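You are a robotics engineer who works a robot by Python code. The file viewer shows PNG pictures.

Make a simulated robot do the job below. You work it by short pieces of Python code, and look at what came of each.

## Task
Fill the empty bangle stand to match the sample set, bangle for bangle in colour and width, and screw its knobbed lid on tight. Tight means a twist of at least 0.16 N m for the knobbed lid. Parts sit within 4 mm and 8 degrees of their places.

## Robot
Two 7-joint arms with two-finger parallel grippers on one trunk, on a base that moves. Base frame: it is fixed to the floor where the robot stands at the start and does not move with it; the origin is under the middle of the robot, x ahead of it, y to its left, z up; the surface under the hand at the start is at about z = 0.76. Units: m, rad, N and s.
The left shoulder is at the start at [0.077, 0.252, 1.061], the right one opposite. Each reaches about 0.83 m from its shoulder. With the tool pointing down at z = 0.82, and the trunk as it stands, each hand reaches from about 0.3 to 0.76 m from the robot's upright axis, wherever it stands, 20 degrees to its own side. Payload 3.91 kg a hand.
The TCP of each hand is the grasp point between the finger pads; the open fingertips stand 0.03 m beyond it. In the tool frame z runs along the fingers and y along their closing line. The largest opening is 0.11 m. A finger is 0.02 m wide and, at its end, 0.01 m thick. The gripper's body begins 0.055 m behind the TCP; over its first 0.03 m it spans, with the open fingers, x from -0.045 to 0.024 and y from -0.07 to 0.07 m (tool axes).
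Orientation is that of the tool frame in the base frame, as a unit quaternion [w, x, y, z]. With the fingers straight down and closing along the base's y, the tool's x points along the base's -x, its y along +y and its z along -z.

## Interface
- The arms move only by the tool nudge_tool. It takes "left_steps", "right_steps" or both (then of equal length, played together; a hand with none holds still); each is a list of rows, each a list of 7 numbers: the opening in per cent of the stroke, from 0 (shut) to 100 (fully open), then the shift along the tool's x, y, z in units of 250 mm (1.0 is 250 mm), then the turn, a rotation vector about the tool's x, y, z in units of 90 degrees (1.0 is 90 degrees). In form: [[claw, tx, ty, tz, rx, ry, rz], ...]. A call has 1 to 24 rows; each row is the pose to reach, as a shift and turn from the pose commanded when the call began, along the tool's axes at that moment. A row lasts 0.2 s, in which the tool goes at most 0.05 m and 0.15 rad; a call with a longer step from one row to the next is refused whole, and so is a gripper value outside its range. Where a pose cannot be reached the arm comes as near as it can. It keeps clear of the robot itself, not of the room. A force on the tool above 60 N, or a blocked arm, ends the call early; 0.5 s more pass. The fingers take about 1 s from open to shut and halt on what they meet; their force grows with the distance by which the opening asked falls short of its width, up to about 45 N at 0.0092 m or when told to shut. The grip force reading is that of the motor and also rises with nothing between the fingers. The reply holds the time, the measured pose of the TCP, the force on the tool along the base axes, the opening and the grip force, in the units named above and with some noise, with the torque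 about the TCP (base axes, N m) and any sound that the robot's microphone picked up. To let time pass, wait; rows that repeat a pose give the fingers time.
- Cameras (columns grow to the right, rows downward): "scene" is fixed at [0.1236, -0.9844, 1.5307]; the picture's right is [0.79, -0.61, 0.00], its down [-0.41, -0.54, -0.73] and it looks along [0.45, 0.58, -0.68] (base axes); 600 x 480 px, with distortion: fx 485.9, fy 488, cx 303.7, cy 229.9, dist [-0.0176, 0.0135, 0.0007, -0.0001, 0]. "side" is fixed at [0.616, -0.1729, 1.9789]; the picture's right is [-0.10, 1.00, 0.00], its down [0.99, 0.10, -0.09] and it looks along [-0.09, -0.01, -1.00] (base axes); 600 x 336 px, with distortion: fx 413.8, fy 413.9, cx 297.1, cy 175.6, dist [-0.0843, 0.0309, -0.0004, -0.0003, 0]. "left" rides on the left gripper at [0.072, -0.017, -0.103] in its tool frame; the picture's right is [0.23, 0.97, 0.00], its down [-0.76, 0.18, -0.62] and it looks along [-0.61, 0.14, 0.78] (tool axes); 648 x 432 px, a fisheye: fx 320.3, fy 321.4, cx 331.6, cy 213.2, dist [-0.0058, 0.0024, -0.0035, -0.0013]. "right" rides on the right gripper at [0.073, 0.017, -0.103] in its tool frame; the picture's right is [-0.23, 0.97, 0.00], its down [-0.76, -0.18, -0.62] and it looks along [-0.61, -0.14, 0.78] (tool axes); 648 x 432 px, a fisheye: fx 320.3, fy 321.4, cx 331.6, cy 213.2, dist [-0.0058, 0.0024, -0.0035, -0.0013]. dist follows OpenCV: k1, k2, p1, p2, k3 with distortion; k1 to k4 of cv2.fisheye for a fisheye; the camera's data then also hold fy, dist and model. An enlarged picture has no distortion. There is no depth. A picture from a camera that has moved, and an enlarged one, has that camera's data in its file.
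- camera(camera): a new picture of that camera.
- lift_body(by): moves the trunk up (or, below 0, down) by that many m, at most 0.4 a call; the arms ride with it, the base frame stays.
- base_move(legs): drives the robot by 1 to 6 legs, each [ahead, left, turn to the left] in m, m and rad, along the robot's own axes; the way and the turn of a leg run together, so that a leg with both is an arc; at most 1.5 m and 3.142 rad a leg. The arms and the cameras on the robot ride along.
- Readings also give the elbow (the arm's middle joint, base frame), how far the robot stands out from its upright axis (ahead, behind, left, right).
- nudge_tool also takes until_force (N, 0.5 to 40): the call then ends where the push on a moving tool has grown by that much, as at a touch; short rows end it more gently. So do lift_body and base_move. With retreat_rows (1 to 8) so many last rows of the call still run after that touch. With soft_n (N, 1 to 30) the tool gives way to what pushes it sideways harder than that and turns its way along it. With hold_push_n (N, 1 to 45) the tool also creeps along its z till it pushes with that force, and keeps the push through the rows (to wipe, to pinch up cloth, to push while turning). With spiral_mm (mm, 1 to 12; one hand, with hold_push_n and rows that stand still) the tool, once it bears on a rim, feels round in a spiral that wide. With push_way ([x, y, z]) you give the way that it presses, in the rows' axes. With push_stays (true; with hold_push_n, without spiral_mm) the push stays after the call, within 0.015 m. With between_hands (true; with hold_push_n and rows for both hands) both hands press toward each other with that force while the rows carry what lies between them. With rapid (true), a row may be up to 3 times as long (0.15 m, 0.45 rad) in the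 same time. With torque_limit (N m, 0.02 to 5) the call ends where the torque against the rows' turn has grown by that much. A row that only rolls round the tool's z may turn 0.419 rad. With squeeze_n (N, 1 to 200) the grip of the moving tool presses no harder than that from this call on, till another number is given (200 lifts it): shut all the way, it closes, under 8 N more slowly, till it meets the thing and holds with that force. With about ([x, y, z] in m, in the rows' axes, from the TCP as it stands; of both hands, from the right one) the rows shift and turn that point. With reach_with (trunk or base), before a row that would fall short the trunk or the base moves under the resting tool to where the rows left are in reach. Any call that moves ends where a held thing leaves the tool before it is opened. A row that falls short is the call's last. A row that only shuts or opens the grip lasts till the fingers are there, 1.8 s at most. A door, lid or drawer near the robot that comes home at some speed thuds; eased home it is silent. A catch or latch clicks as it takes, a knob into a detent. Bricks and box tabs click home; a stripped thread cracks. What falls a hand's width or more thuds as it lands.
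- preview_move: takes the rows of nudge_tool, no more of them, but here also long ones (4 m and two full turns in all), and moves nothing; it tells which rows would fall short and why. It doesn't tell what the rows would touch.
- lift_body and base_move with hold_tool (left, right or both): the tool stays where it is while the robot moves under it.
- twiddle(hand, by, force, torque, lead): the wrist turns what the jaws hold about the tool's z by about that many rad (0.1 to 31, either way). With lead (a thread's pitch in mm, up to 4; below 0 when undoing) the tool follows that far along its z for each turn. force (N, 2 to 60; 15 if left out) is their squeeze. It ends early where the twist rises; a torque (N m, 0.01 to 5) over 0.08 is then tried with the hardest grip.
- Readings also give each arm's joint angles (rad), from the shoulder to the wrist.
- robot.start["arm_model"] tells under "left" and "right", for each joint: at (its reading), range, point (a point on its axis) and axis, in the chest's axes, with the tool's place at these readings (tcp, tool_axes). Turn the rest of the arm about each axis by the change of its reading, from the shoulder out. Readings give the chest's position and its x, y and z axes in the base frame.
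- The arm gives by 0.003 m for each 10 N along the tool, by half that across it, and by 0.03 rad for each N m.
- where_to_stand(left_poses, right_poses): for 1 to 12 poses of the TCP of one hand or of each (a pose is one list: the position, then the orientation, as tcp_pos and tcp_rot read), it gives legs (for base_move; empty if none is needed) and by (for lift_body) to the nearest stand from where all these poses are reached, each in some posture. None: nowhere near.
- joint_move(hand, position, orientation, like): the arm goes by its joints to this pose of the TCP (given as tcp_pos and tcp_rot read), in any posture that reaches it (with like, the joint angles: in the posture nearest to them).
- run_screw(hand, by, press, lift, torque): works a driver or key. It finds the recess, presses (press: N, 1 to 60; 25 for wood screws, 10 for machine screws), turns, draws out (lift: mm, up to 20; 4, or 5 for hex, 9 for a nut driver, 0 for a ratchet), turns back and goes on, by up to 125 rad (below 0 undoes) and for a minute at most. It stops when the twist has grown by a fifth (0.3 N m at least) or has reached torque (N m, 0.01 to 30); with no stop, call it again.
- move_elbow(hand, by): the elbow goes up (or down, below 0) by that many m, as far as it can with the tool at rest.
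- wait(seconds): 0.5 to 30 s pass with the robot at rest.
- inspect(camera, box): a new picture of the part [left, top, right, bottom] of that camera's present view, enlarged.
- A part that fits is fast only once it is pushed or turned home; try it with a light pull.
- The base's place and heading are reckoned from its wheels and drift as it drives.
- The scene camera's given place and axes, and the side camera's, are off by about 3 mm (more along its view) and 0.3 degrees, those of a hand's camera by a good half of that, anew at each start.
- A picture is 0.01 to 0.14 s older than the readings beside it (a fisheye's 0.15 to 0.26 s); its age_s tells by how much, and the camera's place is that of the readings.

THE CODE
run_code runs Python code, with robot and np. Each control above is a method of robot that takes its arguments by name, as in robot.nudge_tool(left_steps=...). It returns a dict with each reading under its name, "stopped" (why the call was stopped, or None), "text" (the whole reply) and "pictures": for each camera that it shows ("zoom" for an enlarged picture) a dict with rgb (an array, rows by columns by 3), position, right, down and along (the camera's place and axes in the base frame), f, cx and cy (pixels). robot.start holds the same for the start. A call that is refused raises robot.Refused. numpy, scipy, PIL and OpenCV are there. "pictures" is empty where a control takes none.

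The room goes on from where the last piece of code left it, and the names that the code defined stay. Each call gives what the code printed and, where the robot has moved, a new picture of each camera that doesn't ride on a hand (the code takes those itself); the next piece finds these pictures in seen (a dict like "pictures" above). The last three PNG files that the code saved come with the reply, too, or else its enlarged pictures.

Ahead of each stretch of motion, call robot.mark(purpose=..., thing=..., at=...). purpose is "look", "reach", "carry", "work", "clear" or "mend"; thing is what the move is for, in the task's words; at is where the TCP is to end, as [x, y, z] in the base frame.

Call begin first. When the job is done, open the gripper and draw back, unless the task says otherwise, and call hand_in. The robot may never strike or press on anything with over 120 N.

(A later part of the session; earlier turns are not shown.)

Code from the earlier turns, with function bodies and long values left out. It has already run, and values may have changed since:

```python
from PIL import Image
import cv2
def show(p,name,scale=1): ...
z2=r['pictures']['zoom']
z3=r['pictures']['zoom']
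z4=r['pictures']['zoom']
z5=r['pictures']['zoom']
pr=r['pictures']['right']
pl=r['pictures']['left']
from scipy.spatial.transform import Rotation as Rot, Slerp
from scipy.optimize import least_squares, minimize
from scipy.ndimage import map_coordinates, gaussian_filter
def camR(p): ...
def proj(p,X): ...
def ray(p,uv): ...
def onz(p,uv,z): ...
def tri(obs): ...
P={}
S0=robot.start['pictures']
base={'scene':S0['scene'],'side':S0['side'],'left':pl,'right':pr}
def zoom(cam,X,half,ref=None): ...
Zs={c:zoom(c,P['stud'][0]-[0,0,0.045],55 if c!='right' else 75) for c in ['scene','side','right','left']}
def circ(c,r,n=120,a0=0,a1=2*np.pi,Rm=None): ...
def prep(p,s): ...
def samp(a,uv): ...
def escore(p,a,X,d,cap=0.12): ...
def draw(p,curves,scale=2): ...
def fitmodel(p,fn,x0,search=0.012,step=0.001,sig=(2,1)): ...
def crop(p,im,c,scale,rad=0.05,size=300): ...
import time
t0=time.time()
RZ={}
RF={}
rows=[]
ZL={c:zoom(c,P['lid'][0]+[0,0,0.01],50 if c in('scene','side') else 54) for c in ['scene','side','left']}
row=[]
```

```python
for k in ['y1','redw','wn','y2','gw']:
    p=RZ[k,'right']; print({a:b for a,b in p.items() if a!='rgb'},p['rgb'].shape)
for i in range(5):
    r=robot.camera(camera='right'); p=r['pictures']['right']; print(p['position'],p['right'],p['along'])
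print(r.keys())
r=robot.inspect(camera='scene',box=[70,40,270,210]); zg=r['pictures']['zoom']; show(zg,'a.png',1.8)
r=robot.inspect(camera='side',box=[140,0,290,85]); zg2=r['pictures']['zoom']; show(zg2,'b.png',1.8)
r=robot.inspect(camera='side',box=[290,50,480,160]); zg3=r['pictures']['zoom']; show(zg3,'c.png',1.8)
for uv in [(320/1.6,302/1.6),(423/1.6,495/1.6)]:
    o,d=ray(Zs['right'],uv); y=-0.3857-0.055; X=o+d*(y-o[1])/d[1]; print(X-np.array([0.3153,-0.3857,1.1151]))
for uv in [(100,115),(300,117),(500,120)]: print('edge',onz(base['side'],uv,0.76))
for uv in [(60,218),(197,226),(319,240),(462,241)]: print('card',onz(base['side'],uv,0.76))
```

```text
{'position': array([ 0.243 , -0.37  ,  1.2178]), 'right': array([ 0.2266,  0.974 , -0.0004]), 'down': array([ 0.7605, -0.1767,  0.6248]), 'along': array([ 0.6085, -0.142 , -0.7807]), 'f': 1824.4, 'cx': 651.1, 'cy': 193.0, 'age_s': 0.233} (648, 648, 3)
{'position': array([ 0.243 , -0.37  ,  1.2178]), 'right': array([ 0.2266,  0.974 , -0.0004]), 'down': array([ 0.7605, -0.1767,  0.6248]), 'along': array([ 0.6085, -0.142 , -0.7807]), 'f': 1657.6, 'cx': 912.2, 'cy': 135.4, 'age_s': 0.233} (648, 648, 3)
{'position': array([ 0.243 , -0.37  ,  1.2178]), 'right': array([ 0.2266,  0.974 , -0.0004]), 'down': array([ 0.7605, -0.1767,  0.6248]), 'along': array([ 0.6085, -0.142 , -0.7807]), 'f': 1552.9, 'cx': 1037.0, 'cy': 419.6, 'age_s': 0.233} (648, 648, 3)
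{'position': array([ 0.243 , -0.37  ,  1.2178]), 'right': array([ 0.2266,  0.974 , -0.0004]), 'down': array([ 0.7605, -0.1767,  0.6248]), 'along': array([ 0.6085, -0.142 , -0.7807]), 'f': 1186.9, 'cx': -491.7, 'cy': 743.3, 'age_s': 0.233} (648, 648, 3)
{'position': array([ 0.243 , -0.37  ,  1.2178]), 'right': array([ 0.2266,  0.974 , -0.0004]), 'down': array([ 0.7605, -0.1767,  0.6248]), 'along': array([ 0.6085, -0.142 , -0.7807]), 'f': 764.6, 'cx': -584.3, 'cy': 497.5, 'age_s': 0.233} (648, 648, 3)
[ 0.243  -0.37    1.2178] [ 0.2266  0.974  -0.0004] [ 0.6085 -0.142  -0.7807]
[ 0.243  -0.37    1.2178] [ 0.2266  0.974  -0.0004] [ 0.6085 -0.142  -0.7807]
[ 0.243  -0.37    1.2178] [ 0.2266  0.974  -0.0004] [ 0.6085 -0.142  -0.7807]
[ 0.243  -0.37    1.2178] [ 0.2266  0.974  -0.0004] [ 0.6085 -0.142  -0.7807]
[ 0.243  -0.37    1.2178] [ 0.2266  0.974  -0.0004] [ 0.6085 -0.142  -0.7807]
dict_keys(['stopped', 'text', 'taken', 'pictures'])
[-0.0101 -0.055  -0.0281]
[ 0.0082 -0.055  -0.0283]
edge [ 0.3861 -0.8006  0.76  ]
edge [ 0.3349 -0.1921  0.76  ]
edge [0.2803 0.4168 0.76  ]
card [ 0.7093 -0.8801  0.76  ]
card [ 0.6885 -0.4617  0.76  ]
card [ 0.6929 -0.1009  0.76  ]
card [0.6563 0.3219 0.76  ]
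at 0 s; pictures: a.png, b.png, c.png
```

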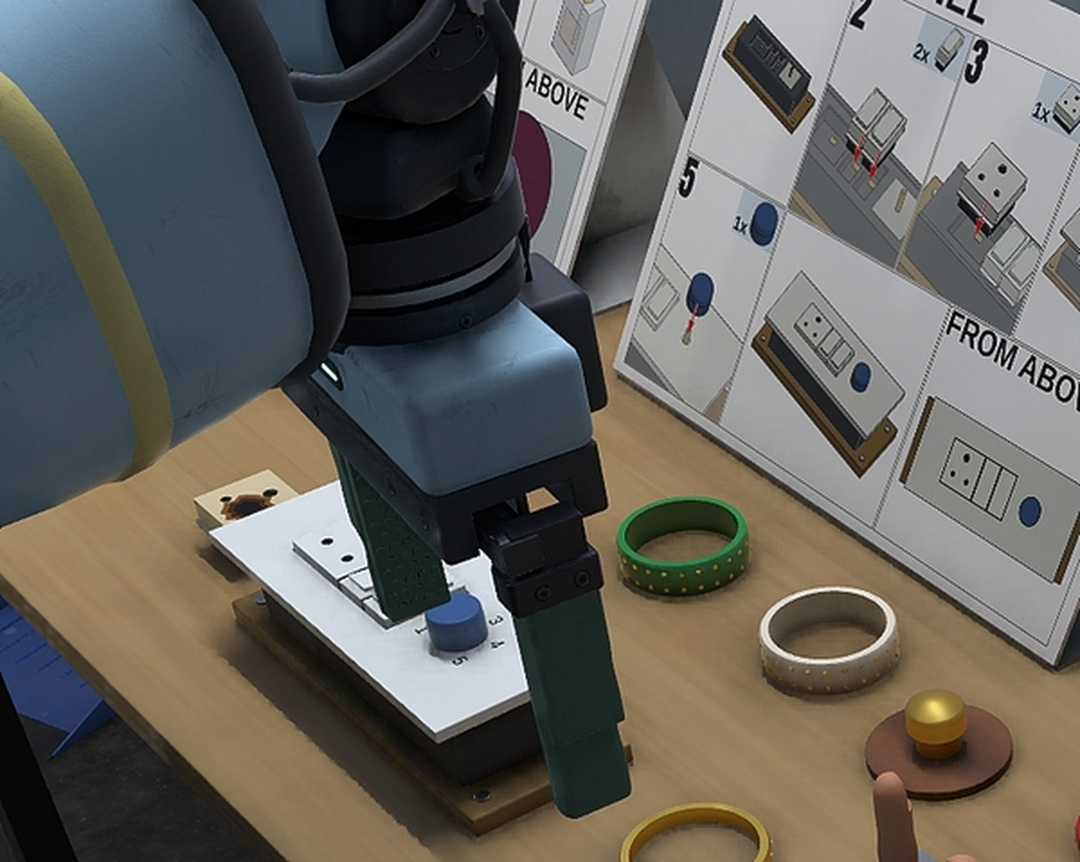

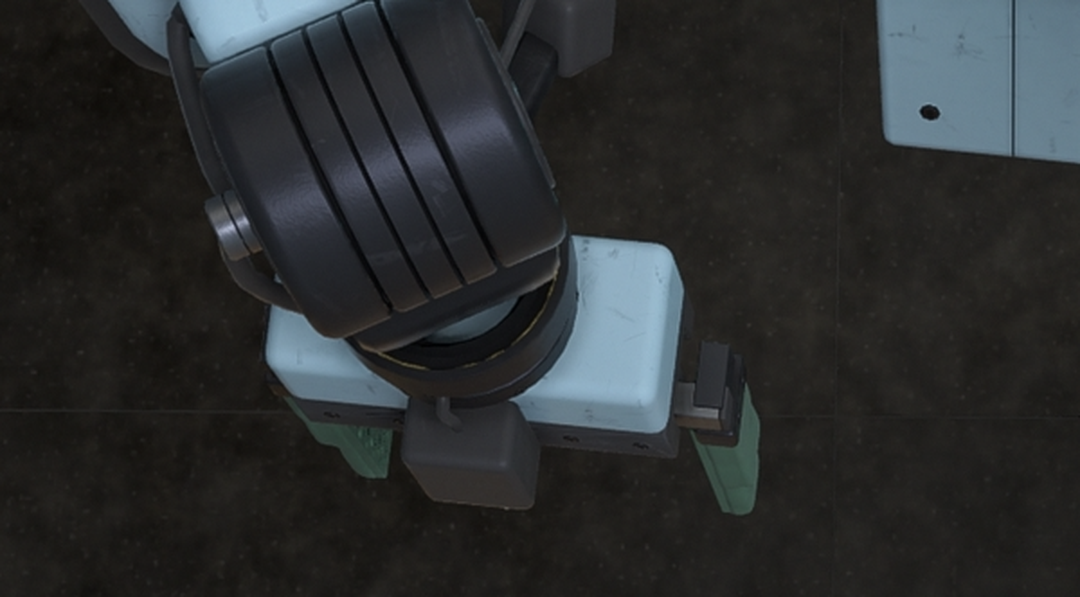

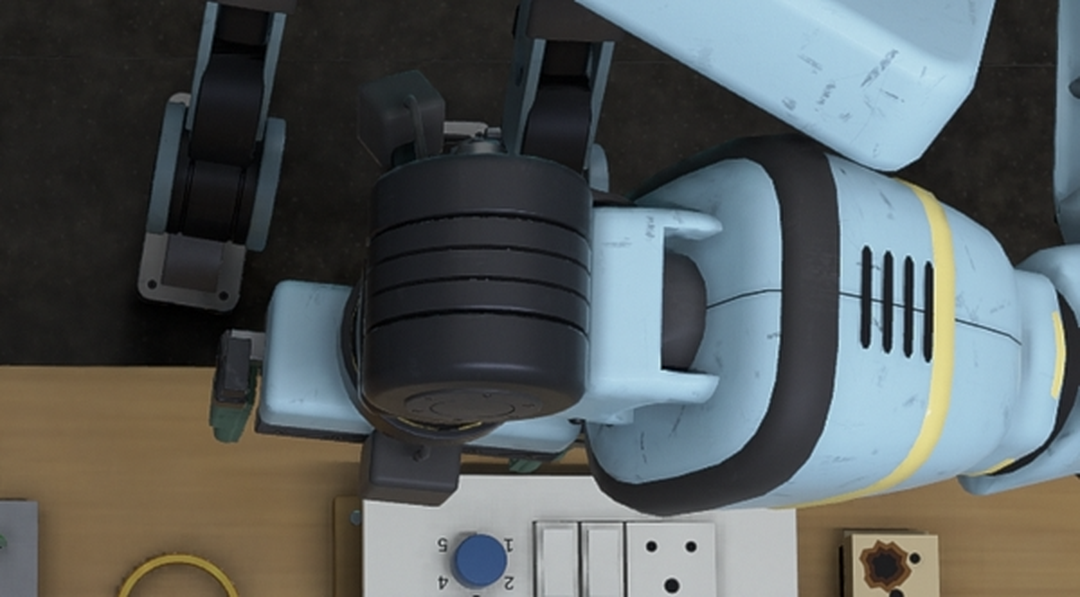

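```python
cams=['scene','side','right','left']; objs=['y1','redw','wn','y2','gw','post','lid']
def res(v,verbose=False):
    ce={c:v[6*i:6*i+6] for i,c in enumerate(cams)}; xy=v[24:38].reshape(7,2); zt,zp,zl,rm,rp=v[38:43]
    Z={'y1':zt+.009,'wn':zt+.009,'y2':zt+.009,'redw':zt+.02,'gw':zt+.02,'post':zp,'lid':zl}
    out=[]
    for (k,c),(x,zz) in RF.items():
        o=np.array(base[c]['position']); d=np.r_[x[:2],zz]-o; L=np.linalg.norm(d); d/=L
        d=Rot.from_rotvec(ce[c][3:]).apply(d); o2=o+ce[c][:3]
        X=np.r_[xy[objs.index(k)],Z[k]]
        sg=0.0003 if (k,c) not in [('wn','right'),('y1','left')] and k!='lid' else 0.0007
        out+=list(np.cross(X-o2,d)/sg)
        if len(x)==4 and (k,c) not in [('wn','right'),('y1','left'),('gw','scene'),('wn','left')]: out.append(((x[2]+x[3])/2*np.linalg.norm(X-o2)/L-rm)/0.0001)
        if k=='post': out.append((x[2]*np.linalg.norm(X-o2)/L-rp)/0.0002)
    for c in cams:
        s=1 if c in('scene','side') else 0.6
        out+=list(ce[c][:3]/(0.003*s))+list(ce[c][3:]/(0.005*s))
    return np.array(out)
v0=np.r_[np.zeros(24),np.concatenate([RF[k,'side'][0][:2] for k in objs]),0.76,0.853,0.767,0.033,0.026]
o=least_squares(res,v0,x_scale=0.001); v=o.x; C=np.linalg.inv(o.jac.T@o.jac); sd=np.sqrt(np.diag(C))
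print(o.cost,len(o.fun))
for i,c in enumerate(cams): print(c,v[6*i:6*i+6])
XY={k:v[24+2*i:26+2*i] for i,k in enumerate(objs)}; print(XY); print(v[38:],sd[24:])
CE0={c:v[6*i:6*i+6] for i,c in enumerate(cams)}
def Rdown(yaw=0,tilt=0):
    return Rot.from_euler('z',yaw,degrees=True)*Rot.from_euler('y',180-tilt,degrees=True)
def q(R): x,y,z,w=R.as_quat(); return [w,x,y,z]
def Rq(qq): return Rot.from_quat([qq[1],qq[2],qq[3],qq[0]])
def pose(xy,z,yaw=0,tilt=0): return [float(a) for a in [*xy,z,*q(Rdown(yaw,tilt))]]
rp=[pose(XY['y1'],0.793),pose(XY['redw'],0.795),pose(XY['wn'],0.793),pose(XY['post'],0.81),pose(XY['post'],0.92)]
lp=[pose(XY['gw'],0.795),pose(XY['y2'],0.793),pose(XY['lid'],0.80),pose(XY['post'],0.84,-45),pose(XY['post'],0.92,-45)]
print(robot.where_to_stand(right_poses=rp)['text'])
print(robot.where_to_stand(right_poses=rp,left_poses=lp)['text'])
```

```text
8.80973017074695 125
scene [ 0.0005 -0.0009 -0.0033 -0.0055 -0.0018  0.0001]
side [ 0.0005 -0.0015  0.0007  0.0013 -0.0026  0.0033]
right [-0.0021  0.0014  0.0023  0.0005  0.0015 -0.0008]
left [ 0.0018 -0.0005 -0.0013  0.0005 -0.0012  0.0013]
{'y1': array([ 0.6264, -0.5693]), 'redw': array([ 0.6256, -0.6767]), 'wn': array([ 0.5023, -0.6788]), 'y2': array([ 0.4737, -0.1233]), 'gw': array([0.5942, 0.1094]), 'post': array([ 0.5078, -0.5601]), 'lid': array([ 0.6114, -0.1232])}
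[0.7565 0.8485 0.7625 0.033  0.0261] [0.0017 0.0015 0.0018 0.0017 0.0016 0.0016 0.0015 0.0014 0.0018 0.0019 0.0015 0.0014 0.0017 0.0015 0.0021 0.0019 0.0023 0.0001 0.0001]
legs: [[0.075, -0.3, 0.0]]
by: 0.0
legs: [[0.15, -0.45, 0.0]]
by: 0.0
at 0 s; pictures: scene, side
```

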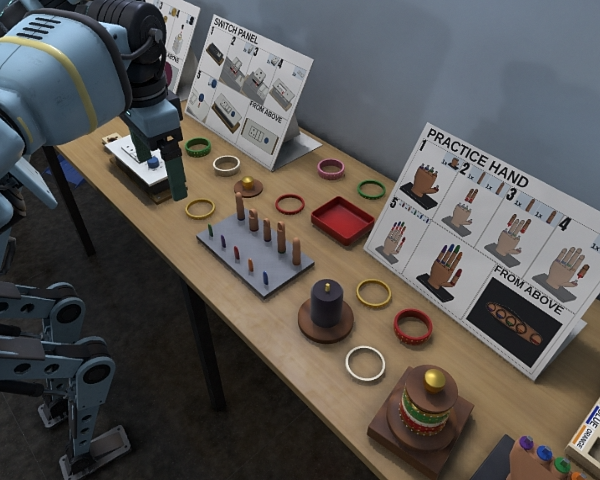

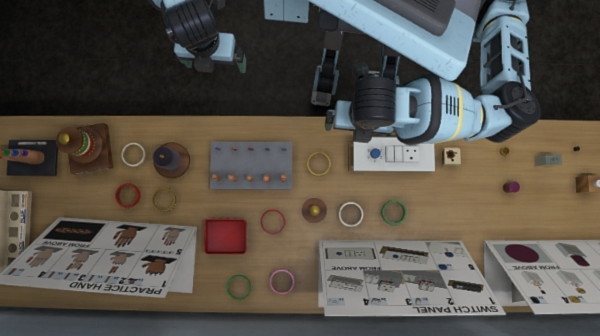

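```python
print('knee',tri([(base['scene'],(97,368)),(base['side'],(334,35))]))
print('toe',onz(base['side'],(322,105),0),onz(base['scene'],(127,437),0.01))
print('table leg',onz(base['scene'],(218,408),0),onz(base['scene'],(91,253),0))
AM=robot.start['arm_model']
def fk(h,qj,cp,cR):
    m=AM[h]; R=np.eye(3); t=np.zeros(3); pts=[]
    for i in range(7):
        p=np.array(m['point'][i]); a=np.array(m['axis'][i]); pts.append(R@p+t)
        Ri=Rot.from_rotvec(a/np.linalg.norm(a)*(qj[i]-m['at'][i])).as_matrix()
        t=t+R@(p-Ri@p); R=R@Ri
    X=R@np.array(m['tcp'])+t; Rt=R@TA[h]
    return cp+cR@X,cR@Rt,[cp+cR@p for p in pts]
cp0=np.array(robot.start['chest position']); cR0=np.array(robot.start['chest axes']).T
TA={h:np.array(AM[h]['tool_axes']).T for h in AM}
for h in AM: print(fk(h,AM[h]['at'],cp0,cR0)[:2],fk(h,AM[h]['at'],cp0,cR0)[2][3])
def ik(h,X,R,cp,cR,q0,w=0.002):
    rg=np.array(AM[h]['range']); q0=np.clip(q0,rg[:,0]+.03,rg[:,1]-.03)
    def f(qj):
        x,Rt,_=fk(h,qj,cp,cR)
        mg=np.minimum(qj-rg[:,0],rg[:,1]-qj)
        return np.r_[x-X,0.3*Rot.from_matrix(Rt@R.as_matrix().T).as_rotvec(),w*(qj-q0),0.01*np.maximum(0,0.35-mg)]
    o=least_squares(f,q0,bounds=(rg[:,0]+.02,rg[:,1]-.02),max_nfev=60)
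    return o.x,np.linalg.norm(o.fun[:6]),np.min(np.minimum(o.x-rg[:,0],rg[:,1]-o.x)),fk(h,o.x,cp,cR)[2][3]
for b in [(0.11,-0.39,0),(0.13,-0.42,0)]:
    Rb=Rot.from_euler('z',b[2]).as_matrix(); cp=Rb@cp0+[b[0],b[1],0]; cR=Rb@cR0; print(b)
    for h,L in [('right',[('y1',.90,0),('y1',.787,0),('y1',.787,30),('redw',.787,0),('wn',.787,0),('post',.92,0),('post',.81,0),('post',.81,30)]),('left',[('gw',.90,0),('gw',.79,0),('gw',.79,-30),('y2',.787,-30),('lid',.8,-30),('post',.93,-45),('post',.84,-45),('post',.84,-60)])]:
        qj=np.array(AM[h]['at'])
        for k,z,yaw in L:
            qj,e,mg,el=ik(h,np.r_[XY[k],z],Rdown(yaw),cp,cR,qj); print(' ',h,k,z,yaw,np.round(qj,2),round(e,4),round(mg,2),el)
```

```text
knee (array([ 0.0465, -0.1438,  0.5325]), [0.0840418611504406, 0.0840418611504406])
toe [ 0.0894 -0.103   0.    ] [ 0.095 -0.102  0.01 ]
table leg [ 0.3749 -0.1876  0.    ] [0.2929 0.7832 0.    ]
(array([ 0.4284, -0.0651,  1.1205]), array([[-1.    , -0.0022,  0.0014],
       [-0.0022,  1.    , -0.0004],
       [-0.0014, -0.0004, -1.    ]])) [0.3842 0.2162 1.1911]
(array([ 0.3165, -0.3867,  1.1153]), array([[-1.    , -0.0005,  0.0012],
       [-0.0005,  1.    ,  0.0002],
       [-0.0012,  0.0002, -1.    ]])) [ 0.0426 -0.521   1.257 ]
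(0.11, -0.39, 0)
  right y1 0.9 0 [-0.6   2.51  1.12  1.8   1.85 -1.31  1.06] 0.0001 0.05 [ 0.4556 -0.8166  1.1611]
  right y1 0.787 0 [-0.89  2.51  1.16  1.77  1.6  -1.22  1.12] 0.0001 0.05 [ 0.4734 -0.816   1.0822]
  right y1 0.787 30 [-0.9   2.51  1.18  1.77  1.59 -1.23  0.6 ] 0.0001 0.05 [ 0.4731 -0.8169  1.0796]
  right redw 0.787 0 [-0.83  2.27  1.07  1.79  1.61 -1.2   0.89] 0.0 0.29 [ 0.422  -0.8802  1.0884]
  right wn 0.787 0 [-0.79  2.03  1.02  2.26  1.41 -1.24  1.15] 0.0001 0.25 [ 0.3574 -0.9304  1.0818]
  right post 0.92 0 [-0.7   2.35  1.4   2.24  1.77 -1.48  1.42] 0.0001 0.22 [ 0.4331 -0.8589  1.1324]
  right post 0.81 0 [-0.86  2.39  1.19  2.23  1.49 -1.29  1.47] 0.0001 0.18 [ 0.4491 -0.8501  1.0884]
  right post 0.81 30 [-0.85  2.39  1.19  2.23  1.49 -1.28  0.95] 0.0001 0.17 [ 0.4493 -0.8497  1.0898]
  left gw 0.9 0 [ 2.15  1.34 -1.51  1.66 -1.56  1.65 -2.82] 0.0001 0.18 [0.2944 0.178  1.0646]
  left gw 0.79 0 [ 1.99  1.32 -1.63  1.63 -1.62  1.37 -2.82] 0.0001 0.18 [0.2994 0.1758 1.0427]
  left gw 0.79 -30 [ 2.69  1.2  -2.55  1.83 -1.63  1.09 -2.98] 0.0601 0.02 [0.3175 0.1652 1.1115]
  left y2 0.787 -30 [ 2.43  1.06 -2.23  2.37 -1.76  1.19 -2.37] 0.0001 0.15 [0.3679 0.1408 1.0965]
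  left lid 0.8 -30 [ 2.36  0.86 -2.09  1.87 -1.52  1.2  -2.7 ] 0.0 0.3 [0.4235 0.0953 1.1003]
  left post 0.93 -45 [ 2.4  -0.26 -1.65  1.38 -1.29  1.47 -2.31] 0.0001 0.14 [ 0.4923 -0.2525  1.1411]
  left post 0.84 -45 [ 2.15 -0.26 -1.68  1.39 -1.54  1.47 -2.28] 0.0001 0.14 [ 0.5025 -0.253   1.0609]
  left post 0.84 -60 [ 2.09 -0.25 -1.62  1.39 -1.61  1.52 -2.54] 0.0001 0.15 [ 0.5026 -0.2518  1.0453]
(0.13, -0.42, 0)
  right y1 0.9 0 [-0.65  2.55  1.21  1.86  1.81 -1.34  1.18] 0.0001 0.02 [ 0.4849 -0.8366  1.1526]
  right y1 0.787 0 [-0.95  2.55  1.25  1.83  1.54 -1.27  1.23] 0.0002 0.02 [ 0.4998 -0.8362  1.0675]
  right y1 0.787 30 [-0.95  2.55  1.25  1.83  1.54 -1.28  0.71] 0.0002 0.02 [ 0.4998 -0.8362  1.0672]
  right redw 0.787 0 [-0.84  2.3   1.1   1.88  1.57 -1.21  1.01] 0.0 0.27 [ 0.4481 -0.9042  1.0868]
  right wn 0.787 0 [-0.8   2.09  1.02  2.34  1.38 -1.24  1.3 ] 0.0001 0.17 [ 0.3961 -0.9484  1.0834]
  right post 0.92 0 [-0.74  2.44  1.46  2.28  1.77 -1.49  1.55] 0.0001 0.13 [ 0.4719 -0.8662  1.1302]
  right post 0.81 0 [-0.88  2.48  1.22  2.27  1.47 -1.3   1.6 ] 0.0001 0.09 [ 0.4866 -0.8564  1.0848]
  right post 0.81 30 [-0.88  2.48  1.22  2.27  1.47 -1.3   1.08] 0.0001 0.09 [ 0.4868 -0.8558  1.0865]
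  left gw 0.9 0 [ 2.16  1.41 -1.52  1.66 -1.56  1.65 -2.89] 0.0001 0.11 [0.29   0.1552 1.0648]
  left gw 0.79 0 [ 2.    1.39 -1.66  1.63 -1.61  1.36 -2.9 ] 0.0001 0.11 [0.296  0.1533 1.0464]
  left gw 0.79 -30 [ 2.71  1.29 -2.55  1.86 -1.7   1.14 -2.98] 0.073 0.02 [0.3131 0.1462 1.0989]
  left y2 0.787 -30 [ 2.43  1.22 -2.24  2.42 -1.8   1.24 -2.46] 0.0001 0.09 [0.3437 0.1359 1.0825]
  left lid 0.8 -30 [ 2.38  0.97 -2.1   1.94 -1.56  1.22 -2.73] 0.0001 0.27 [0.416  0.0906 1.0965]
  left post 0.93 -45 [ 2.44 -0.17 -1.67  1.57 -1.27  1.43 -2.23] 0.0001 0.23 [ 0.5176 -0.2536  1.1552]
  left post 0.84 -45 [ 2.2  -0.17 -1.72  1.58 -1.51  1.42 -2.18] 0.0 0.23 [ 0.5308 -0.2557  1.0758]
  left post 0.84 -60 [ 2.13 -0.17 -1.66  1.58 -1.58  1.48 -2.44] 0.0 0.23 [ 0.5317 -0.2535  1.0569]
at 0 s; pictures: none, as the robot has not moved
```

```python
o,d=ray(base['scene'],(113,368)); print('knee',o+d*(-0.12-o[1])/d[1])
def test(b,h,L):
    ps=[pose(XY[k]-np.array(b),z,yaw) for k,z,yaw in L]
    r=robot.where_to_stand(**{h+'_poses':ps}); return r['text'].replace('\n',' ')
t0=time.time()
for b in [(0.10,-0.38),(0.12,-0.41),(0.14,-0.44)]:
    print(b,'R',test(b,'right',[('y1',.787,0),('redw',.787,0),('wn',.787,0),('post',.92,0),('post',.81,0)]))
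    print(b,'Lpick',test(b,'left',[('gw',.787,15),('y2',.787,0),('lid',.8,0)]))
    for yaw in [0,-30]: print(b,'Lpost',yaw,test(b,'left',[('post',.92,yaw),('post',.84,yaw)]))
print(time.time()-t0)
```

```text
knee [ 0.1459 -0.12    0.3848]
(0.1, -0.38) R legs: [] by: 0.0
(0.1, -0.38) Lpick legs: [] by: 0.0
(0.1, -0.38) Lpost 0 legs: [[0.0, -0.075, 0.0]] by: 0.0
(0.1, -0.38) Lpost -30 legs: [[0.0, -0.075, 0.0]] by: 0.0
(0.12, -0.41) R legs: [] by: 0.1
(0.12, -0.41) Lpick legs: [] by: 0.0
(0.12, -0.41) Lpost 0 legs: [] by: 0.0
(0.12, -0.41) Lpost -30 legs: [] by: 0.0
(0.14, -0.44) R legs: [] by: 0.0
(0.14, -0.44) Lpick legs: [] by: 0.0
(0.14, -0.44) Lpost 0 legs: [] by: 0.0
(0.14, -0.44) Lpost -30 legs: [] by: 0.0
1.1082637310028076
at 0 s; pictures: scene, side
```

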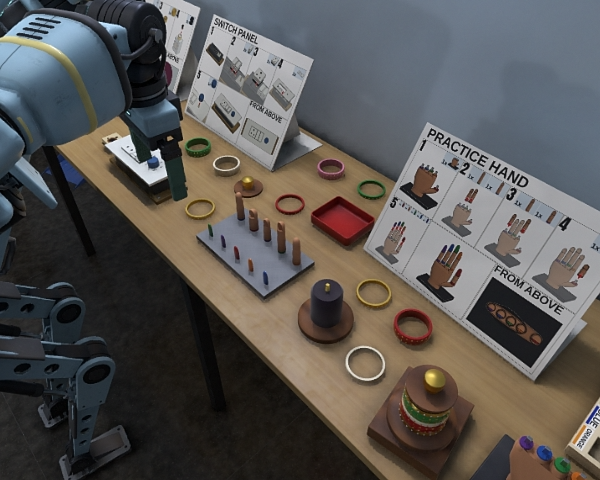

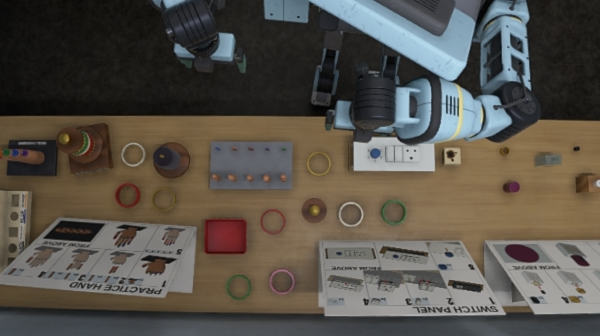

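```python
robot.mark(purpose='reach',thing='narrow yellow bangle',at=[0.626,-0.569,0.79])
st=robot.base_move(legs=[[0.12,-0.42,0.0]]); print(st['text'])
pr1=robot.camera(camera='right')['pictures']['right']; pl1=robot.camera(camera='left')['pictures']['left']
show(pr1,'a.png',1.5); show(pl1,'b.png',1.5)
```

```text
t: 4.6
left_tcp_pos: [0.5396, -0.4904, 1.1183]
left_tcp_rot: [0.0, 0.003, 1.0, 0.0]
left_ft_force: [0.3, -0.4, 0.0]
left_wrist_torque: [0.0, -0.02, 0.02]
left_finger_gap: 0.11
left_finger_force: 0.1
left_joint angles: [2.51, -0.019, -1.243, 1.372, -1.244, 1.937, -1.625]
left_elbow: [0.4972, -0.2092, 1.1904]
right_tcp_pos: [0.4254, -0.8122, 1.1153]
right_tcp_rot: [0.001, 0.003, 1.0, 0.0]
right_ft_force: [-0.5, 0.7, 0.7]
right_wrist_torque: [-0.01, -0.02, -0.02]
right_finger_gap: 0.1101
right_finger_force: 0.0
right_joint angles: [0.894, 2.19, 0.155, 2.117, 2.347, -1.658, 0.525]
right_elbow: [0.1499, -0.9449, 1.2593]
trunk travel left (down, up): [-0.323, 0.191]
robot x, y, heading: [0.1164, -0.4239, -0.007]
stands out: [0.478, 0.312, 0.313, 0.601]
chest position: [0.1734, -0.4244, 1.0716]
chest axes: [[0.8447, -0.0063, -0.5352], [0.0075, 1.0, 0.0001], [0.5352, -0.0041, 0.8447]]
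at 5 s; pictures: scene, side, a.png, b.png
```

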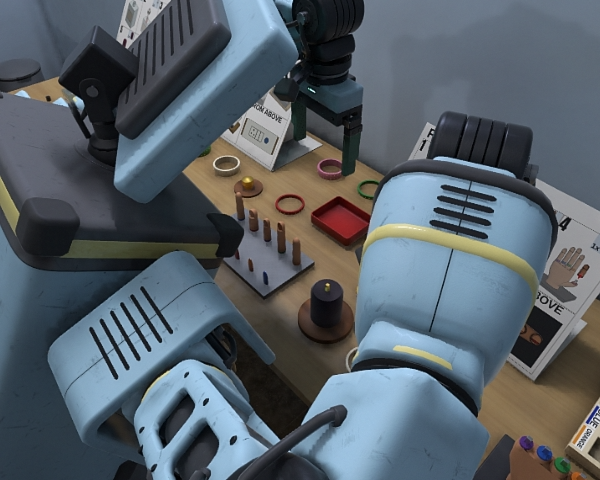

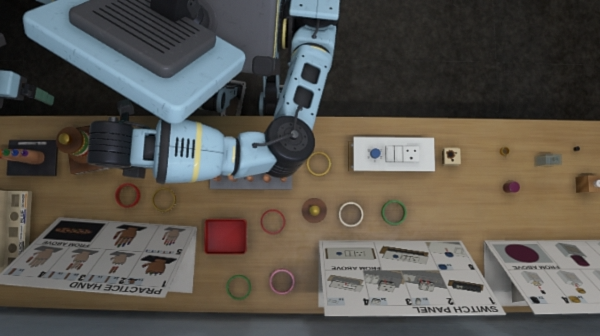

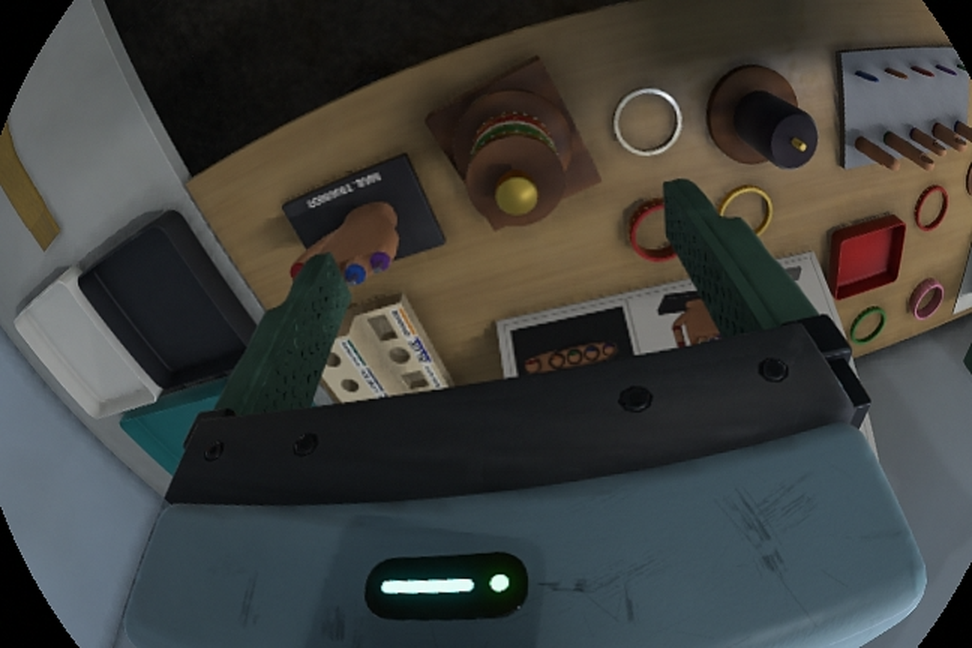

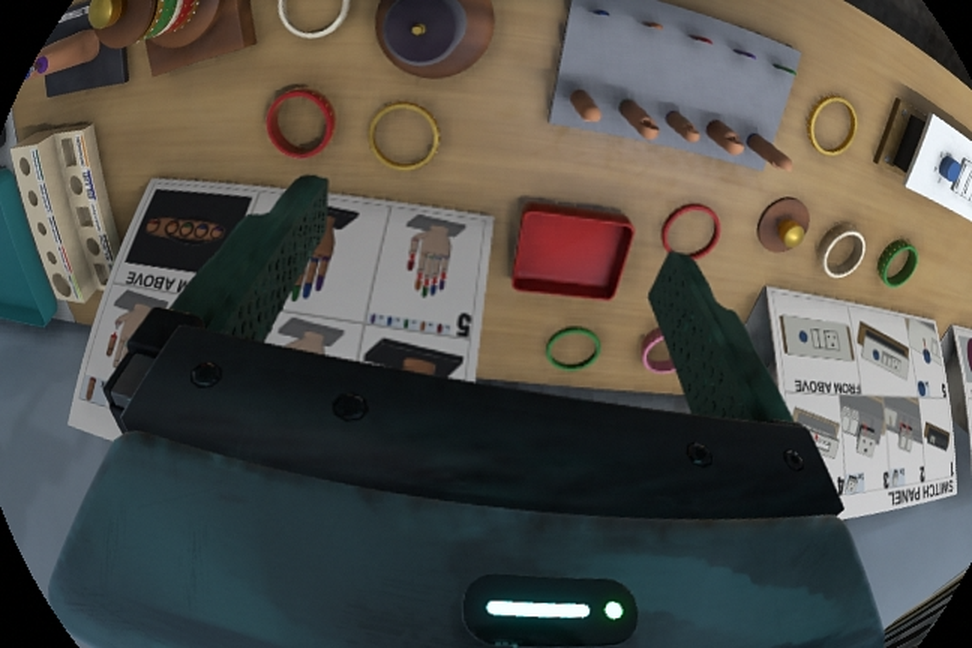

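```python
for s,ps in [(robot.start,{'left':pl,'right':pr}),(st,{'left':pl1,'right':pr1})]:
    for h,p in ps.items():
        R=Rq(s[h+'_tcp_rot']); print(h,s[h+'_tcp_rot'],R.inv().apply(p['position']-np.array(s[h+'_tcp_pos'])),R.inv().apply(camR(p)).ravel())
ZT=0.7565; HH={'y1':.009,'wn':.009,'y2':.009,'redw':.02,'gw':.02,'post':0.092,'lid':0.006}
OBS=[]  # (view id, hand, obj, campos, camR, point, radius)
def meas(h,k,ref,vid,half=54,search=0.008,step=0.001,sig=(2,1),z=None):
    zz=ZT+HH[k] if z is None else z; p=zoom(h,np.r_[XY[k],zz],half,ref)
    if k=='post': f0=lambda x:[circ([x[0],x[1],zz],0.026*x[2],80)]
    elif k=='lid': f0=lambda x:[circ([x[0],x[1],zz],0.037*x[2],80)]
    else: f0=lambda x:[circ([x[0],x[1],zz],0.031*x[2],60),circ([x[0],x[1],zz],0.035*x[2],60)]
    fn=lambda x:f0([x[0],x[1],x[2]/0.03])
    x,s=fitmodel(p,fn,[*XY[k],0.03],search=search,step=step,sig=sig)
    print(h,k,x[:2],'d',x[:2]-XY[k],'scale',round(x[2]/0.03,4),round(s,3))
    OBS.append(dict(vid=vid,h=h,k=k,o=np.array(p['position']),R=camR(p),X=np.r_[x[:2],zz],s=x[2]/0.03))
    return crop(p,draw(p,fn(x),1),[x[0],x[1],zz],1,0.048,400)
ims=[meas('right',k,pr1,1) for k in ['y1','redw','wn','post']]; ims2=[meas('left',k,pl1,1) for k in ['y1','redw','post','y2']]
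show(np.vstack([np.hstack(ims),np.hstack(ims2)]),'a.png')
```

```text
left [0.001, -0.001, 1.0, 0.001] [ 0.0727 -0.0156 -0.104 ] [ 0.2268  0.9738  0.0043 -0.7619  0.1801 -0.6221 -0.6067  0.1379  0.7829]
right [0.002, 0.001, 1.0, 0.0] [ 0.0719  0.0156 -0.103 ] [-0.2246  0.9745  0.0013 -0.7633 -0.1752 -0.6218 -0.6057 -0.1408  0.7831]
left [0.0, 0.003, 1.0, 0.0] [ 0.0722 -0.0176 -0.1051] [ 0.2271  0.9739  0.0016 -0.7607  0.1785 -0.624  -0.608   0.1406  0.7814]
right [0.001, 0.003, 1.0, 0.0] [ 0.0741  0.0157 -0.1023] [-0.2292  0.9734  0.0003 -0.7617 -0.1791 -0.6225 -0.6059 -0.1429  0.7826]
right y1 [ 0.6228 -0.5712] d [-0.0036 -0.0019] scale 0.9929 0.146
right redw [ 0.6214 -0.6779] d [-0.0041 -0.0012] scale 0.9975 0.119
right wn [ 0.4987 -0.6798] d [-0.0035 -0.001 ] scale 0.9948 0.234
right post [ 0.5046 -0.5621] d [-0.0032 -0.002 ] scale 0.9959 0.098
left y1 [ 0.6222 -0.5681] d [-0.0042  0.0011] scale 1.0005 0.167
left redw [ 0.6208 -0.6758] d [-0.0048  0.0009] scale 1.0007 0.166
left post [ 0.5037 -0.5585] d [-0.004   0.0016] scale 1.0064 0.053
left y2 [ 0.4712 -0.1196] d [-0.0025  0.0037] scale 1.0034 0.205
at 5 s; pictures: a.png
```

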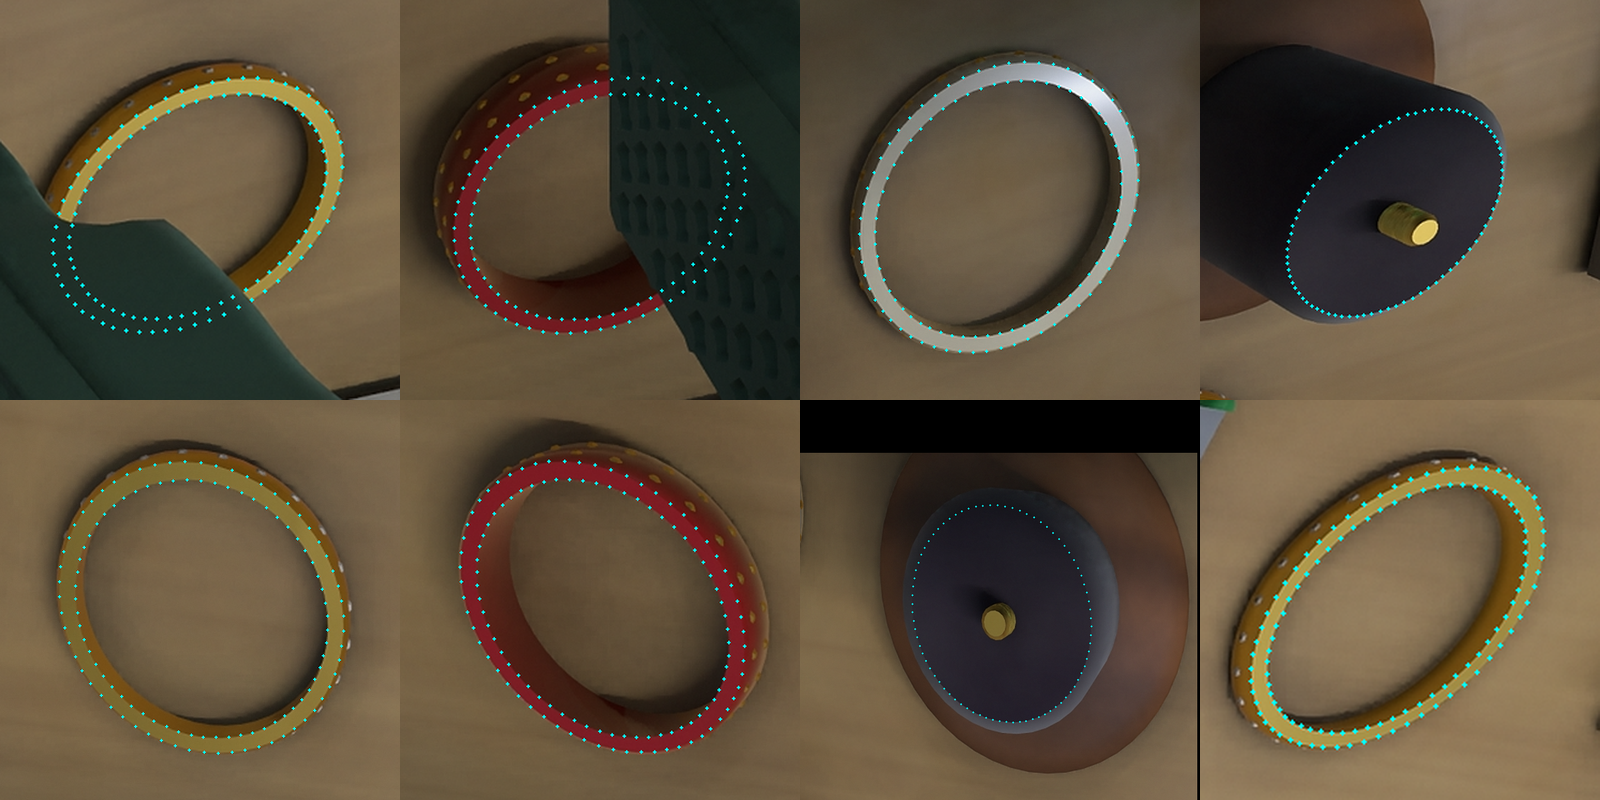

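```python
for k in XY: XY[k]=XY[k]+[-0.0037,0.0 if XY[k][1]<-0.4 else 0.002]
def orth(M): u,_,vt=np.linalg.svd(M); return u@vt
TC={'right':(np.array([0.0725,0.0168,-0.103]),orth(np.array([[-0.2269,0.974,0],[-0.7615,-0.1774,-0.6235],[-0.6073,-0.1415,0.7818]]))),
    'left':(np.array([0.0725,-0.0168,-0.103]),orth(np.array([[0.2269,0.974,0],[-0.7615,0.1774,-0.6235],[-0.6073,0.1415,0.7818]])))}
PIC={}; CAL=[]
def tcp(h,new=True):
    if new: PIC[h]=robot.camera(camera=h)['pictures'][h]
    p=PIC[h]; R=Rot.from_matrix(orth(camR(p).T@TC[h][1])); return np.array(p['position'])-R.apply(TC[h][0]),R
CMD={h:list(tcp(h))+[0.11] for h in ['left','right']}
def path(p0,R0,g0,pts,R1=None,g1=None,n=None,v=0.04,blend=0.04,rspan=(0,1),gspan=(0,1)):
    W=[np.array(p0,float)]+[np.array(p,float) for p in pts]; D=[W[0]]
    for i in range(1,len(W)-1):
        a,b,c=W[i-1:i+2]; la=np.linalg.norm(a-b); lc=np.linalg.norm(c-b)
        bl=blend[i-1] if hasattr(blend,'__len__') else blend
        A=b+(a-b)/la*min(bl,la*(0.95 if i==1 else 0.5)); Cc=b+(c-b)/lc*min(bl,lc*(0.95 if i==len(W)-2 else 0.5))
        D+=[(1-t)**2*A+2*t*(1-t)*b+t*t*Cc for t in np.linspace(0,1,20)]
    D.append(W[-1]); D=np.array(D); s=np.r_[0,np.cumsum(np.linalg.norm(np.diff(D,axis=0),axis=1))]; L=s[-1]
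    R1=R0 if R1 is None else R1; g1=g0 if g1 is None else g1; rv=(R0.inv()*R1).as_rotvec()
    if n is None: n=int(min(24,max(2,np.ceil(L/v*1.25),np.ceil(np.linalg.norm(rv)/0.135*1.25/(rspan[1]-rspan[0])))))
    t=(np.arange(n)+0.5)/n; w=np.minimum(1,np.minimum(t,1-t)/0.2); u=np.cumsum(w)/w.sum(); out=[]
    for a in u:
        fr=np.clip((a-rspan[0])/(rspan[1]-rspan[0]),0,1); fg=np.clip((a-gspan[0])/(gspan[1]-gspan[0]),0,1)
        out.append((np.array([np.interp(a*L,s,D[:,j]) for j in range(3)]),R0*Rot.from_rotvec(rv*fr),g0+(g1-g0)*fg))
    return out
def plan(h,pts,R1=None,g1=None,**k): return path(*CMD[h],pts,R1,g1,**k)
def rows(h,pl):
    p0,R0,_=CMD[h]
    return [[float(np.clip(g/0.11*100,0,100)),*map(float,R0.inv().apply(p-p0)/0.25),*map(float,(R0.inv()*R).as_rotvec()/(np.pi/2))] for p,R,g in pl]
def prev(**pl):
    print(robot.preview_move(**{h+'_steps':rows(h,v) for h,v in pl.items()})['text'])
def report(r,hs):
    print('t',r['t'],'stopped:',r['stopped'],{k:v for k,v in r.items() if k not in robot.start and k!='pictures'})
    for h in hs:
        p,R=tcp(h); CAL.append((h,p,R,np.array(r[h+'_tcp_pos']),Rq(r[h+'_tcp_rot'])))
        print(' ',h,'tcp',p,'err',(p-CMD[h][0])*1000,'rot err',(R*CMD[h][1].inv()).as_rotvec(),'gap',r[h+'_finger_gap'],r[h+'_finger_force'],'F',r[h+'_ft_force'],r[h+'_wrist_torque'],'\n   q',r[h+'_joint angles'],'elbow',r[h+'_elbow'],'chest',r['chest position'])
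def go(left=None,right=None,**k):
    global st
    pl={h:v for h,v in (('left',left),('right',right)) if v is not None}
    st=robot.nudge_tool(**{h+'_steps':rows(h,v) for h,v in pl.items()},**k)
    for h,v in pl.items(): CMD[h]=list(v[-1])
    report(st,pl)
    if st['stopped']:
        print(st['text'])
        for h in pl: CMD[h][0]=tcp(h,False)[0]
    return st
pR=plan('right',[[*XY['y1'],0.95],[*XY['y1'],0.85]],Rdown(0),0.09,n=22,blend=0.1)
pL=plan('left',[[0.56,-0.2,1.07],[*XY['gw'],0.96],[*XY['gw'],0.87]],Rdown(15),0.09,n=22,blend=0.1)
prev(left=pL,right=pR)
```

```text
every row is in reach
at 5 s; pictures: scene, side
```

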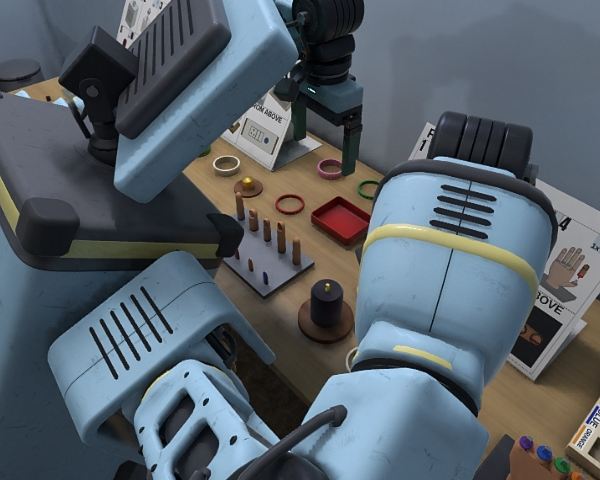

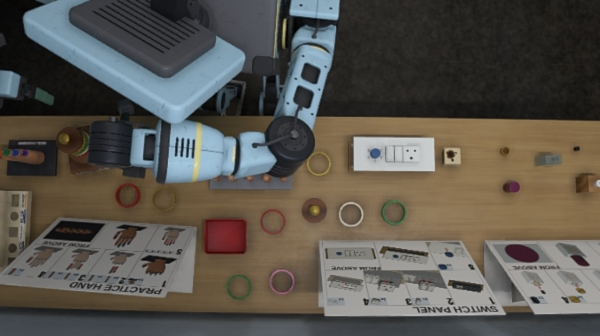

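```python
robot.mark(purpose='reach',thing='narrow yellow bangle',at=[*map(float,XY['y1']),0.79])
go(left=pL,right=pR)
show(PIC['right'],'a.png',1.5); show(PIC['left'],'b.png',1.5)
ims=[meas('right','y1',PIC['right'],2,100),meas('left','gw',PIC['left'],2,100)]; show(np.hstack(ims),'c.png')
```

```text
t 9.5 stopped: None {"left joints allow a turn about the tool's z of": [0.349, -5.585], "right joints allow a turn about the tool's z of": [1.745, -4.189]}
  left tcp [0.5895 0.1124 0.8693] err [-0.9726  0.9813 -0.6637] rot err [ 0.0002 -0.0005  0.0039] gap 0.0909 0.0 F [-0.9, -0.9, -0.3] [-0.02, -0.03, 0.02] 
   q [2.234, 1.393, -1.688, 1.606, -1.555, 1.55, -2.658] elbow [0.2813, 0.1475, 1.0666] chest [0.1735, -0.4244, 1.0712]
  right tcp [ 0.6239 -0.5677  0.85  ] err [ 1.149   1.5973 -0.0114] rot err [-0.0013 -0.0009  0.0048] gap 0.0901 0.1 F [0.1, 0.1, -0.5] [0.0, -0.01, 0.02] 
   q [-0.913, 2.56, 1.393, 1.78, 1.62, -1.431, 1.176] elbow [0.4793, -0.8391, 1.0821] chest [0.1735, -0.4244, 1.0712]
right y1 [ 0.624  -0.5696] d [ 0.0013 -0.0003] scale 0.9906 0.171
left gw [0.5928 0.1087] d [ 0.0023 -0.0027] scale 1.0082 0.176
at 9 s; pictures: scene, side, a.png, b.png, c.png
```

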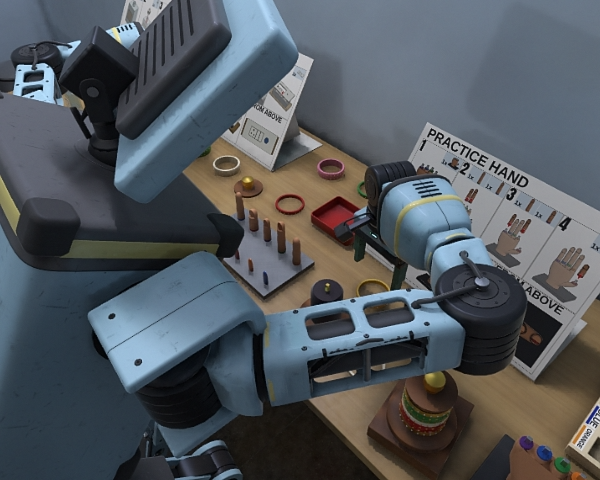

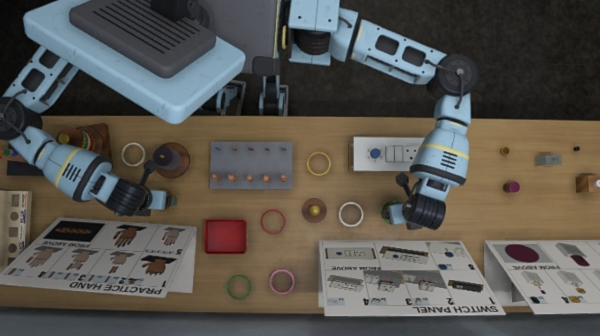

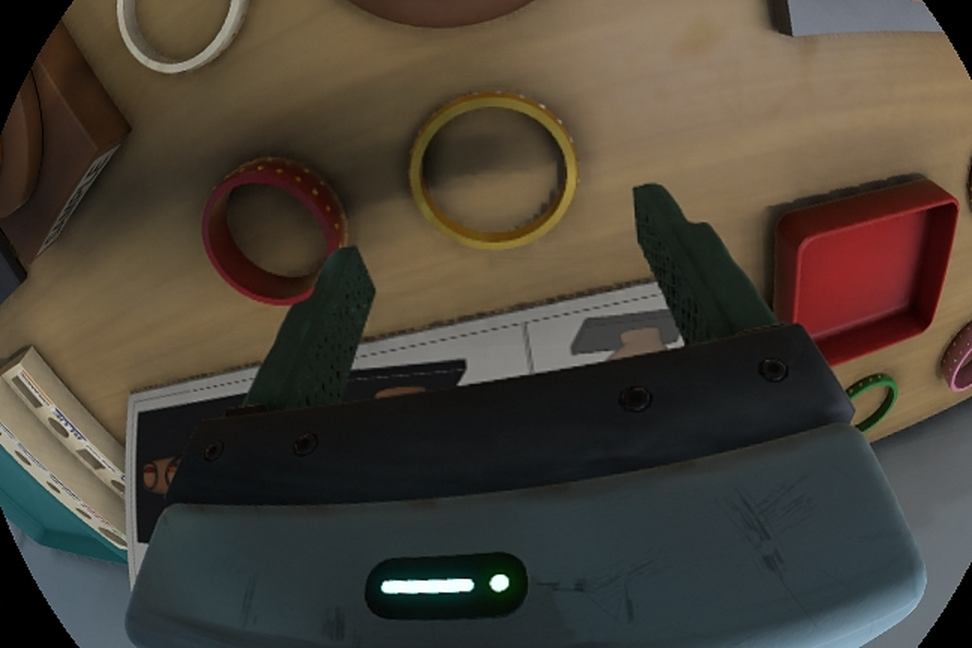

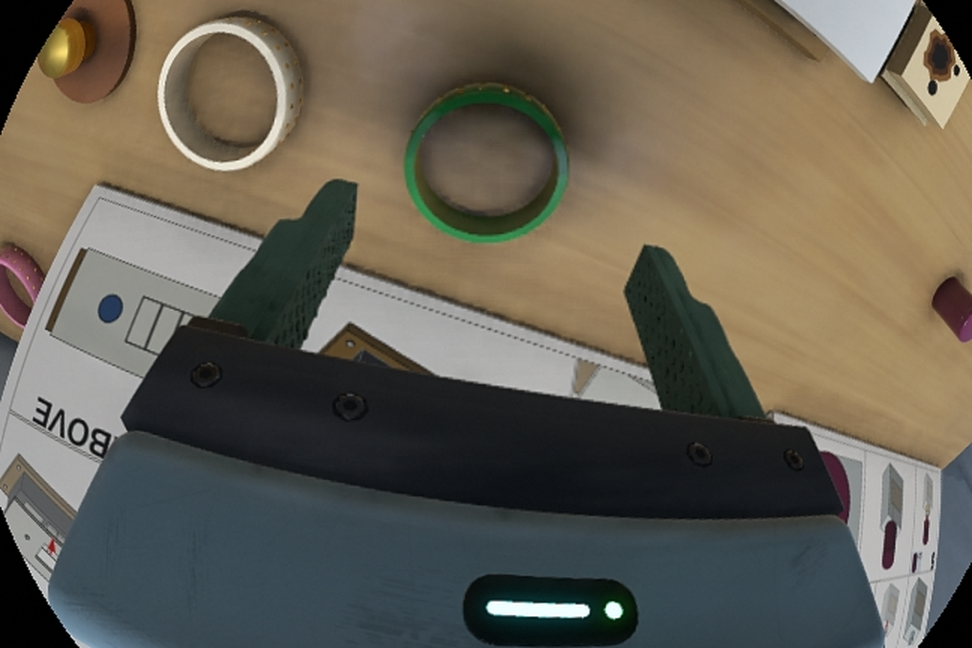

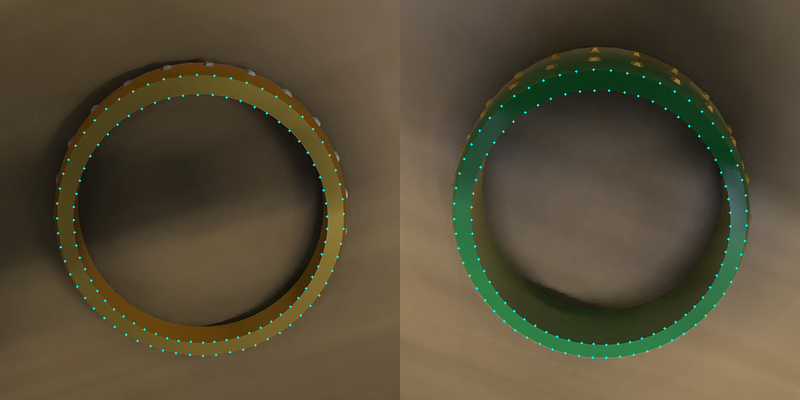

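```python
FZ={}
ims=[]
for h in ['right','left']:
    p0,R=tcp(h); row=[]
    for sgn in (-1,1):
        g=st[h+'_finger_gap']/2
        p=zoom(h,p0+R.apply([0,sgn*g,0.028]),40,PIC[h]); FZ[h,sgn]=p
        pts=p0+R.apply([[x,sgn*g,z] for x in (-0.01,0,0.01) for z in (0.026,0.028,0.03)])
        print(h,sgn,p['rgb'].shape,proj(p,pts[[1,7]]).round(1).tolist())
        im=np.zeros((648,648,3),np.uint8); d=draw(p,[pts],1); d=(255*(d/255)**0.6).astype(np.uint8); im[:d.shape[0],:d.shape[1]]=d; row.append(im)
    ims.append(np.hstack(row))
show(ims[0],'a.png'); show(ims[1],'b.png')
```

```text
right -1 (648, 648, 3) [[395.2, 451.4], [274.7, 202.8]]
right 1 (648, 648, 3) [[311.5, 470.4], [299.0, 187.5]]
left -1 (648, 648, 3) [[340.0, 469.7], [351.9, 187.5]]
left 1 (648, 648, 3) [[251.1, 448.1], [371.7, 200.1]]
at 9 s; pictures: a.png, b.png
```

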